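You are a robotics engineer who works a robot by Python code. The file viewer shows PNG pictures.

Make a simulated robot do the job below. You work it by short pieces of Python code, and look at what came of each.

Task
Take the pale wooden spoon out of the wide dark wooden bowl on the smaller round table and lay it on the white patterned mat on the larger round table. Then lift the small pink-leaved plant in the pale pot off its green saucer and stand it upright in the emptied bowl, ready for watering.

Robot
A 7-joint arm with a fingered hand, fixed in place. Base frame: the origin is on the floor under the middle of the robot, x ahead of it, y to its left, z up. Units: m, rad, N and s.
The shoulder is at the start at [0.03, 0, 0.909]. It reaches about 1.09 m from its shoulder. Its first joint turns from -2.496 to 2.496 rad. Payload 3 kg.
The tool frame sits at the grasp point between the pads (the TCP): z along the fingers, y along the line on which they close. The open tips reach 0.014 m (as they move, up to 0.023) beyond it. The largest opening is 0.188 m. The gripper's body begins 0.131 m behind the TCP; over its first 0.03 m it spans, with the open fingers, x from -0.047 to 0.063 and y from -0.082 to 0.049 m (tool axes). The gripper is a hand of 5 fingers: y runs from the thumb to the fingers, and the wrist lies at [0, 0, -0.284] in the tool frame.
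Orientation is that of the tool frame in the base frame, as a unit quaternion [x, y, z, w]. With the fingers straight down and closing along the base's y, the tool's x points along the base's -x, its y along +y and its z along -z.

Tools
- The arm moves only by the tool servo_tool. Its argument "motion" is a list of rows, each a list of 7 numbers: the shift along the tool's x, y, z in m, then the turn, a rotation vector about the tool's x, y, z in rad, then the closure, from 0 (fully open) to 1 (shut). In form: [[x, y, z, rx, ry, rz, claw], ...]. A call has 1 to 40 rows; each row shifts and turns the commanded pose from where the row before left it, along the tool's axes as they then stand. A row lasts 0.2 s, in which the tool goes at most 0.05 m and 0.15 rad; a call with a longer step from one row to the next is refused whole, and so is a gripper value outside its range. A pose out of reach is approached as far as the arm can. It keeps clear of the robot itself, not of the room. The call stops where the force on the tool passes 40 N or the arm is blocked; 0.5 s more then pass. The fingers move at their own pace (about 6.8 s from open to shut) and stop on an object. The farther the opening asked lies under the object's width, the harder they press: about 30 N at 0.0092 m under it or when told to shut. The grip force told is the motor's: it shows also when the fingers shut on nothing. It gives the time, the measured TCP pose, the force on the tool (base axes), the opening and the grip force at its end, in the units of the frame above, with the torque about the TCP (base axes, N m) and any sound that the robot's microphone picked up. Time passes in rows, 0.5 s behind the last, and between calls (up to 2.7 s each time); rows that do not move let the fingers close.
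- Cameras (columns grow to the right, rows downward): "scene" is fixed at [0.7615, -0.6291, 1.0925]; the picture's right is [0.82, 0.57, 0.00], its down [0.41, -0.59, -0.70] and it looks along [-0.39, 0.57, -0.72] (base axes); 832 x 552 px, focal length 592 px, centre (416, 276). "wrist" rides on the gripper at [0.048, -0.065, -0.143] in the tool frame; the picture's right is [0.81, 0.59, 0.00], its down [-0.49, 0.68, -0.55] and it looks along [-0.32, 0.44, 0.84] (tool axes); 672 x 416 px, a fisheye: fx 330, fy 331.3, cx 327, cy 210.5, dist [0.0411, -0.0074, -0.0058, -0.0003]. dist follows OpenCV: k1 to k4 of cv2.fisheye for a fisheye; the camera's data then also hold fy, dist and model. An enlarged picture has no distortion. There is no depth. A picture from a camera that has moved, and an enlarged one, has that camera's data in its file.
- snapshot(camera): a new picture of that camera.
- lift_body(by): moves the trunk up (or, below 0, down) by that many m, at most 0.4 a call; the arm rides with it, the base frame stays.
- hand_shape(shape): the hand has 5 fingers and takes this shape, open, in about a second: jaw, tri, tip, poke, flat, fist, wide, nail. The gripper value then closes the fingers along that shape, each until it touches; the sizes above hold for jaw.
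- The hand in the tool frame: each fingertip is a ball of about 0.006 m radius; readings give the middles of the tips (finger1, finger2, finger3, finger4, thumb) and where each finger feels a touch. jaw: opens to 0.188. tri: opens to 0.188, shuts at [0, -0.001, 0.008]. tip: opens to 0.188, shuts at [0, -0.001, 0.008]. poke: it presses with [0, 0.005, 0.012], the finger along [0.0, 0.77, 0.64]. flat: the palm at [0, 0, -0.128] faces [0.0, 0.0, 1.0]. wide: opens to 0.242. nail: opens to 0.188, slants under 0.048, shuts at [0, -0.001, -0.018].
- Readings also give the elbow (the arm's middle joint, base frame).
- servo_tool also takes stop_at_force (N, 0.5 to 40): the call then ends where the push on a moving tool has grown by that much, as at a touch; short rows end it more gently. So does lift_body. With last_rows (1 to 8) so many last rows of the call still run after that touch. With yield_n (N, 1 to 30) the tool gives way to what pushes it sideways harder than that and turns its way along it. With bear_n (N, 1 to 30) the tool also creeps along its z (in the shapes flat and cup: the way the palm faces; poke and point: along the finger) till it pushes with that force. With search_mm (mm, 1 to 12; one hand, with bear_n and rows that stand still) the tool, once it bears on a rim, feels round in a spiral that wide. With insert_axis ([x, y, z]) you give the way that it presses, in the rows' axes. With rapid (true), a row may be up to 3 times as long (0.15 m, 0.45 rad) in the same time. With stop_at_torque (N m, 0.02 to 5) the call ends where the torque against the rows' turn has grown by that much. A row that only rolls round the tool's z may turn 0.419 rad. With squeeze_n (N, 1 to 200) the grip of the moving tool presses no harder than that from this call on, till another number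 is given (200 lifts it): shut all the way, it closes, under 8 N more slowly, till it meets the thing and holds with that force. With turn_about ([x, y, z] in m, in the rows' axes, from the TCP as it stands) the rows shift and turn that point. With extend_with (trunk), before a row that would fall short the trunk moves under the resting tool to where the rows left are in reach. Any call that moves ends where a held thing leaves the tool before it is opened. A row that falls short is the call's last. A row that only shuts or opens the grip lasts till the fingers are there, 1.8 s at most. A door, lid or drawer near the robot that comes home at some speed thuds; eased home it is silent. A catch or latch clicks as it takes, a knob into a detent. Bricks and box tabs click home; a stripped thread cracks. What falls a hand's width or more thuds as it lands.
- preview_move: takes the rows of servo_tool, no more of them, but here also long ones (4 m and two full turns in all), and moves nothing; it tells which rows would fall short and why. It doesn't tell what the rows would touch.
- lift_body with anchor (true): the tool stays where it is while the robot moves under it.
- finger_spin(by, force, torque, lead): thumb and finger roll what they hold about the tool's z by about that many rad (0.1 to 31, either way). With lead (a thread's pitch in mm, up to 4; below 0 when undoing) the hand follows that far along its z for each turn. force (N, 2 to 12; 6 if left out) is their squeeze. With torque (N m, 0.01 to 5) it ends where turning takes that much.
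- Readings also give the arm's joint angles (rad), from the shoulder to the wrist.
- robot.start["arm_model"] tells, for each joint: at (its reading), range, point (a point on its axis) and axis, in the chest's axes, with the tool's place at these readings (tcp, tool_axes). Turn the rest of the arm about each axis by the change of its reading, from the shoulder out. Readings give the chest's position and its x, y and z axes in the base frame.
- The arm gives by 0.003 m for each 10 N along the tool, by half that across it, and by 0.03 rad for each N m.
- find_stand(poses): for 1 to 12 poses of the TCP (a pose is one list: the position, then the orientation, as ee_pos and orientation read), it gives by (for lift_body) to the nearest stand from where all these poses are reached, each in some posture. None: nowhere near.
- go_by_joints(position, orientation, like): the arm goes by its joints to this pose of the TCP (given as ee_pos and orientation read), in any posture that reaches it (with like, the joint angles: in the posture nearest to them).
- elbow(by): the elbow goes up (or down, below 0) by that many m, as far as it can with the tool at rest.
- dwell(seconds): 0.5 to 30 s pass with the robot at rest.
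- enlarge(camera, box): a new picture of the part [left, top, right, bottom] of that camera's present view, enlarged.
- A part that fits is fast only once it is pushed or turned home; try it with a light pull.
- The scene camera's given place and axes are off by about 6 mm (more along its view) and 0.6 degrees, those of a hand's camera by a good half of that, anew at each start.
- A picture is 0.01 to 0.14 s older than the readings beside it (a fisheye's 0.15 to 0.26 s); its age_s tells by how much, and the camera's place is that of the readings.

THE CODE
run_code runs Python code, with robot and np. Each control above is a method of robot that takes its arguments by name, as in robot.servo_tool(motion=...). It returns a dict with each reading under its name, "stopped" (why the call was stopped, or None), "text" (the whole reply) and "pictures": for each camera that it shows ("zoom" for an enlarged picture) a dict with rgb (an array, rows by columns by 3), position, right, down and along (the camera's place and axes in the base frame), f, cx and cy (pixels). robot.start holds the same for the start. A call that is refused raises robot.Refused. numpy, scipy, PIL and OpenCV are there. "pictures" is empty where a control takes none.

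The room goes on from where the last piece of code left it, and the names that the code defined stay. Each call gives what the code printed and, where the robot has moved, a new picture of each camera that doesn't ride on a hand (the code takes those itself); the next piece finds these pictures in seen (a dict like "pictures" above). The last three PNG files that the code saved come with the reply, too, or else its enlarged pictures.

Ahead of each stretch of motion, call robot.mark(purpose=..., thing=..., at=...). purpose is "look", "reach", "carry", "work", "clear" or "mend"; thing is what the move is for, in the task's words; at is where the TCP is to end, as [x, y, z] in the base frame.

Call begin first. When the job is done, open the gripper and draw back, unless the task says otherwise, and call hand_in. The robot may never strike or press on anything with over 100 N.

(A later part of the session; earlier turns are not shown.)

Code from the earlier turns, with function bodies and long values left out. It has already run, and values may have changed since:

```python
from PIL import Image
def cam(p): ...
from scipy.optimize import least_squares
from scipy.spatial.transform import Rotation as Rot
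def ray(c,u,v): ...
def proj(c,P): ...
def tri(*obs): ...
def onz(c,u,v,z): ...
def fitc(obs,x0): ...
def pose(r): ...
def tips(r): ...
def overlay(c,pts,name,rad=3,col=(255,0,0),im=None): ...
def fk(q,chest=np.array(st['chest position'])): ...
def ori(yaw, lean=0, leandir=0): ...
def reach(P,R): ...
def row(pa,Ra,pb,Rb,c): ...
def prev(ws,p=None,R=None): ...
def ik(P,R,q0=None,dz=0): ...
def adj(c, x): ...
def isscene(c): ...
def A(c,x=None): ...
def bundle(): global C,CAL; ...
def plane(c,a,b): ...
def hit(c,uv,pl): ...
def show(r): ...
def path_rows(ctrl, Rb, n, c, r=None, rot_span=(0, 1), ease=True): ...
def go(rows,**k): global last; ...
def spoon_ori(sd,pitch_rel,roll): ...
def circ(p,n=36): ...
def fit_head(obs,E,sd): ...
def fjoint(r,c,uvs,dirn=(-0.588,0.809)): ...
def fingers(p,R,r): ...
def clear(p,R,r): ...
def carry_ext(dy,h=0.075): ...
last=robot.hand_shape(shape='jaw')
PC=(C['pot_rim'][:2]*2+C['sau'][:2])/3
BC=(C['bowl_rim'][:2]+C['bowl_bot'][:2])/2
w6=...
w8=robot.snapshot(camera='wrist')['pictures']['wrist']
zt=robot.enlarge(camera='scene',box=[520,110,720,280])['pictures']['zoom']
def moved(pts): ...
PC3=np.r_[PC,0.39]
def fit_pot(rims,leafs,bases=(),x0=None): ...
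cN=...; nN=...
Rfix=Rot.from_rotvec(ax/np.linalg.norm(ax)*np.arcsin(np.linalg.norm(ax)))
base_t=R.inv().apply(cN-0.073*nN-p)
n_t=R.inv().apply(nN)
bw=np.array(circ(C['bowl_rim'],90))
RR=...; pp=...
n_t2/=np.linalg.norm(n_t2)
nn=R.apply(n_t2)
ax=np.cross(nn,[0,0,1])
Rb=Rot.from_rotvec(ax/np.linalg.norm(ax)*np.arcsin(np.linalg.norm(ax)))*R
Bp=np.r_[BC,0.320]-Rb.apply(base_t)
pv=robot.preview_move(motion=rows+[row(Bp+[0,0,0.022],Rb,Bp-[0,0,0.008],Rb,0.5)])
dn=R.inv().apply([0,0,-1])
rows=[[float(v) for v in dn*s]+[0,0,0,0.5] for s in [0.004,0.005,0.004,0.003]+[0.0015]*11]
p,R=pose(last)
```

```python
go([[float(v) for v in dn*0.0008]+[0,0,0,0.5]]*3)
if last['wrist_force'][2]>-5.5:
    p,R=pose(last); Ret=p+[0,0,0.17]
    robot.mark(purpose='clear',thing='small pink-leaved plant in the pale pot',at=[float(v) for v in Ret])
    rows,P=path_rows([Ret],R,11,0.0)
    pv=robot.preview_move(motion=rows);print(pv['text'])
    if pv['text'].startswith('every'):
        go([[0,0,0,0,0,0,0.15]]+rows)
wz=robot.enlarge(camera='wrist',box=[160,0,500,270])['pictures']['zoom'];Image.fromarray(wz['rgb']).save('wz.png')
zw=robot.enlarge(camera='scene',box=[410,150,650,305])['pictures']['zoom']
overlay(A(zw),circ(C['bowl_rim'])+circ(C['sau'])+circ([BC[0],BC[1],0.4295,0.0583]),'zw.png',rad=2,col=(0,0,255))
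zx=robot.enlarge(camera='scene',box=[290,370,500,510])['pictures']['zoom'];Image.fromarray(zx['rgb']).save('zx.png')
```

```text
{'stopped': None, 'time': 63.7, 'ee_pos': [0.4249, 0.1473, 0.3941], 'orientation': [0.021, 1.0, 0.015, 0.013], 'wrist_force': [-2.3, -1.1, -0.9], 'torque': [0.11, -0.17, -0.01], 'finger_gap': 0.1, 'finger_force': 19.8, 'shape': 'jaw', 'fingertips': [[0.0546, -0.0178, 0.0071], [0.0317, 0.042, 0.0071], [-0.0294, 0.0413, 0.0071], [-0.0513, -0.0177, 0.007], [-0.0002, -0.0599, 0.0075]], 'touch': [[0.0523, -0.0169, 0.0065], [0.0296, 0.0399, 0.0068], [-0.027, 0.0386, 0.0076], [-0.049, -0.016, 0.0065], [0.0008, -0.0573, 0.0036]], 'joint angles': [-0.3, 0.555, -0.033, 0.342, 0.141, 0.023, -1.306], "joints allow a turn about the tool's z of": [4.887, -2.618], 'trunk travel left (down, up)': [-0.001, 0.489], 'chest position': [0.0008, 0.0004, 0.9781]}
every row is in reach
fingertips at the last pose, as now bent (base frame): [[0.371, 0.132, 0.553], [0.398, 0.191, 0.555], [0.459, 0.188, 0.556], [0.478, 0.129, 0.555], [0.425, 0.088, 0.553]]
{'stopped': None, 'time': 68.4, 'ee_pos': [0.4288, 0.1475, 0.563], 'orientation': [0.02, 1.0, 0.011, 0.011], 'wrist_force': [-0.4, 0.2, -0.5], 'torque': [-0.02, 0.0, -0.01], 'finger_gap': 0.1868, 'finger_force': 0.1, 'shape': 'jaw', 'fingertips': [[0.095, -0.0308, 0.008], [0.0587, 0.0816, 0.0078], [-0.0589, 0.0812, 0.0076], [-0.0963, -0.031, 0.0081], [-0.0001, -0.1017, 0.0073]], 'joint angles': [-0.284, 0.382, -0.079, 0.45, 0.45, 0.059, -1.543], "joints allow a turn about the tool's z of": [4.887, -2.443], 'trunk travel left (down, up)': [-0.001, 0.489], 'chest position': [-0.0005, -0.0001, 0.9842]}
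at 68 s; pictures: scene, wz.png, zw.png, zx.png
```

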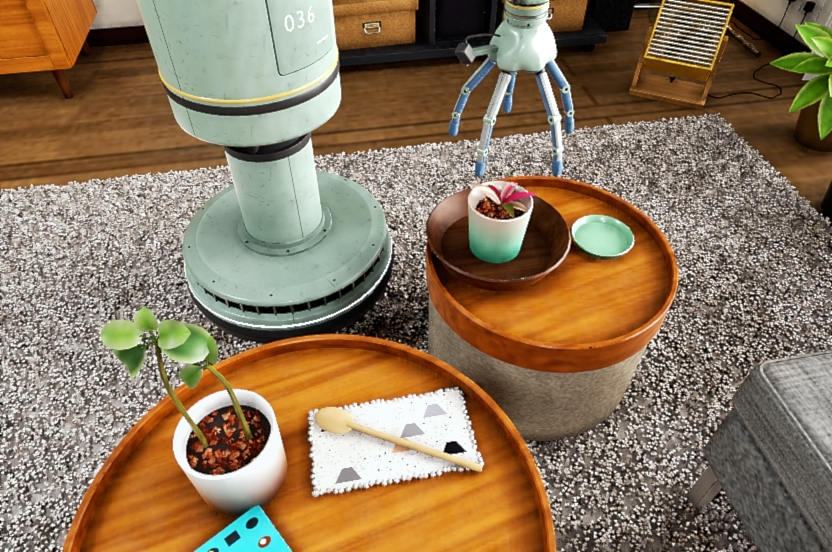

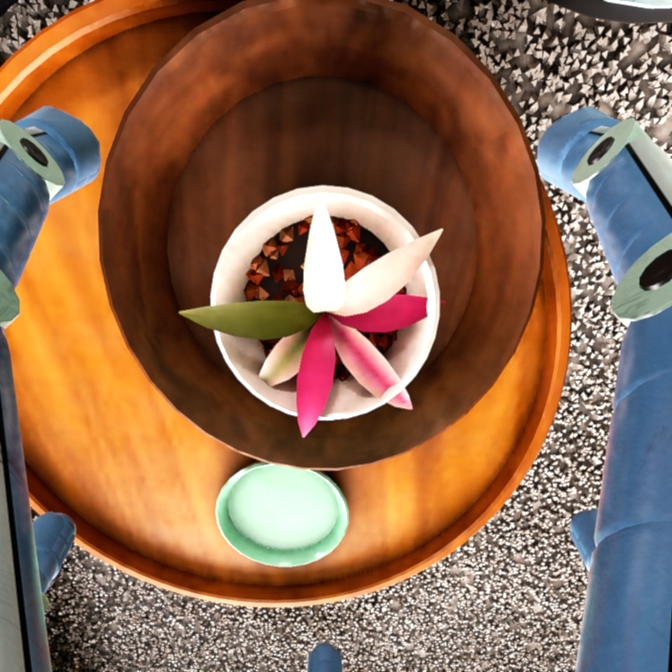

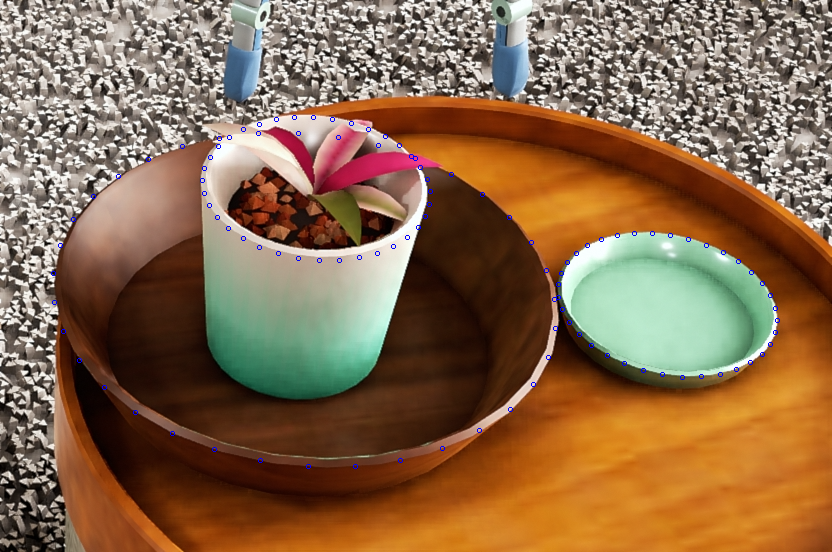

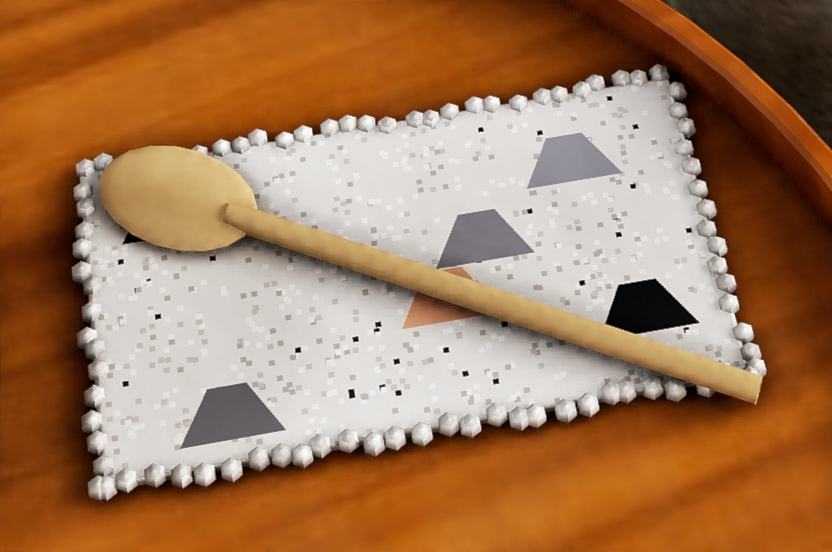

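Request:
hand_in()

```text
Handed in.
```

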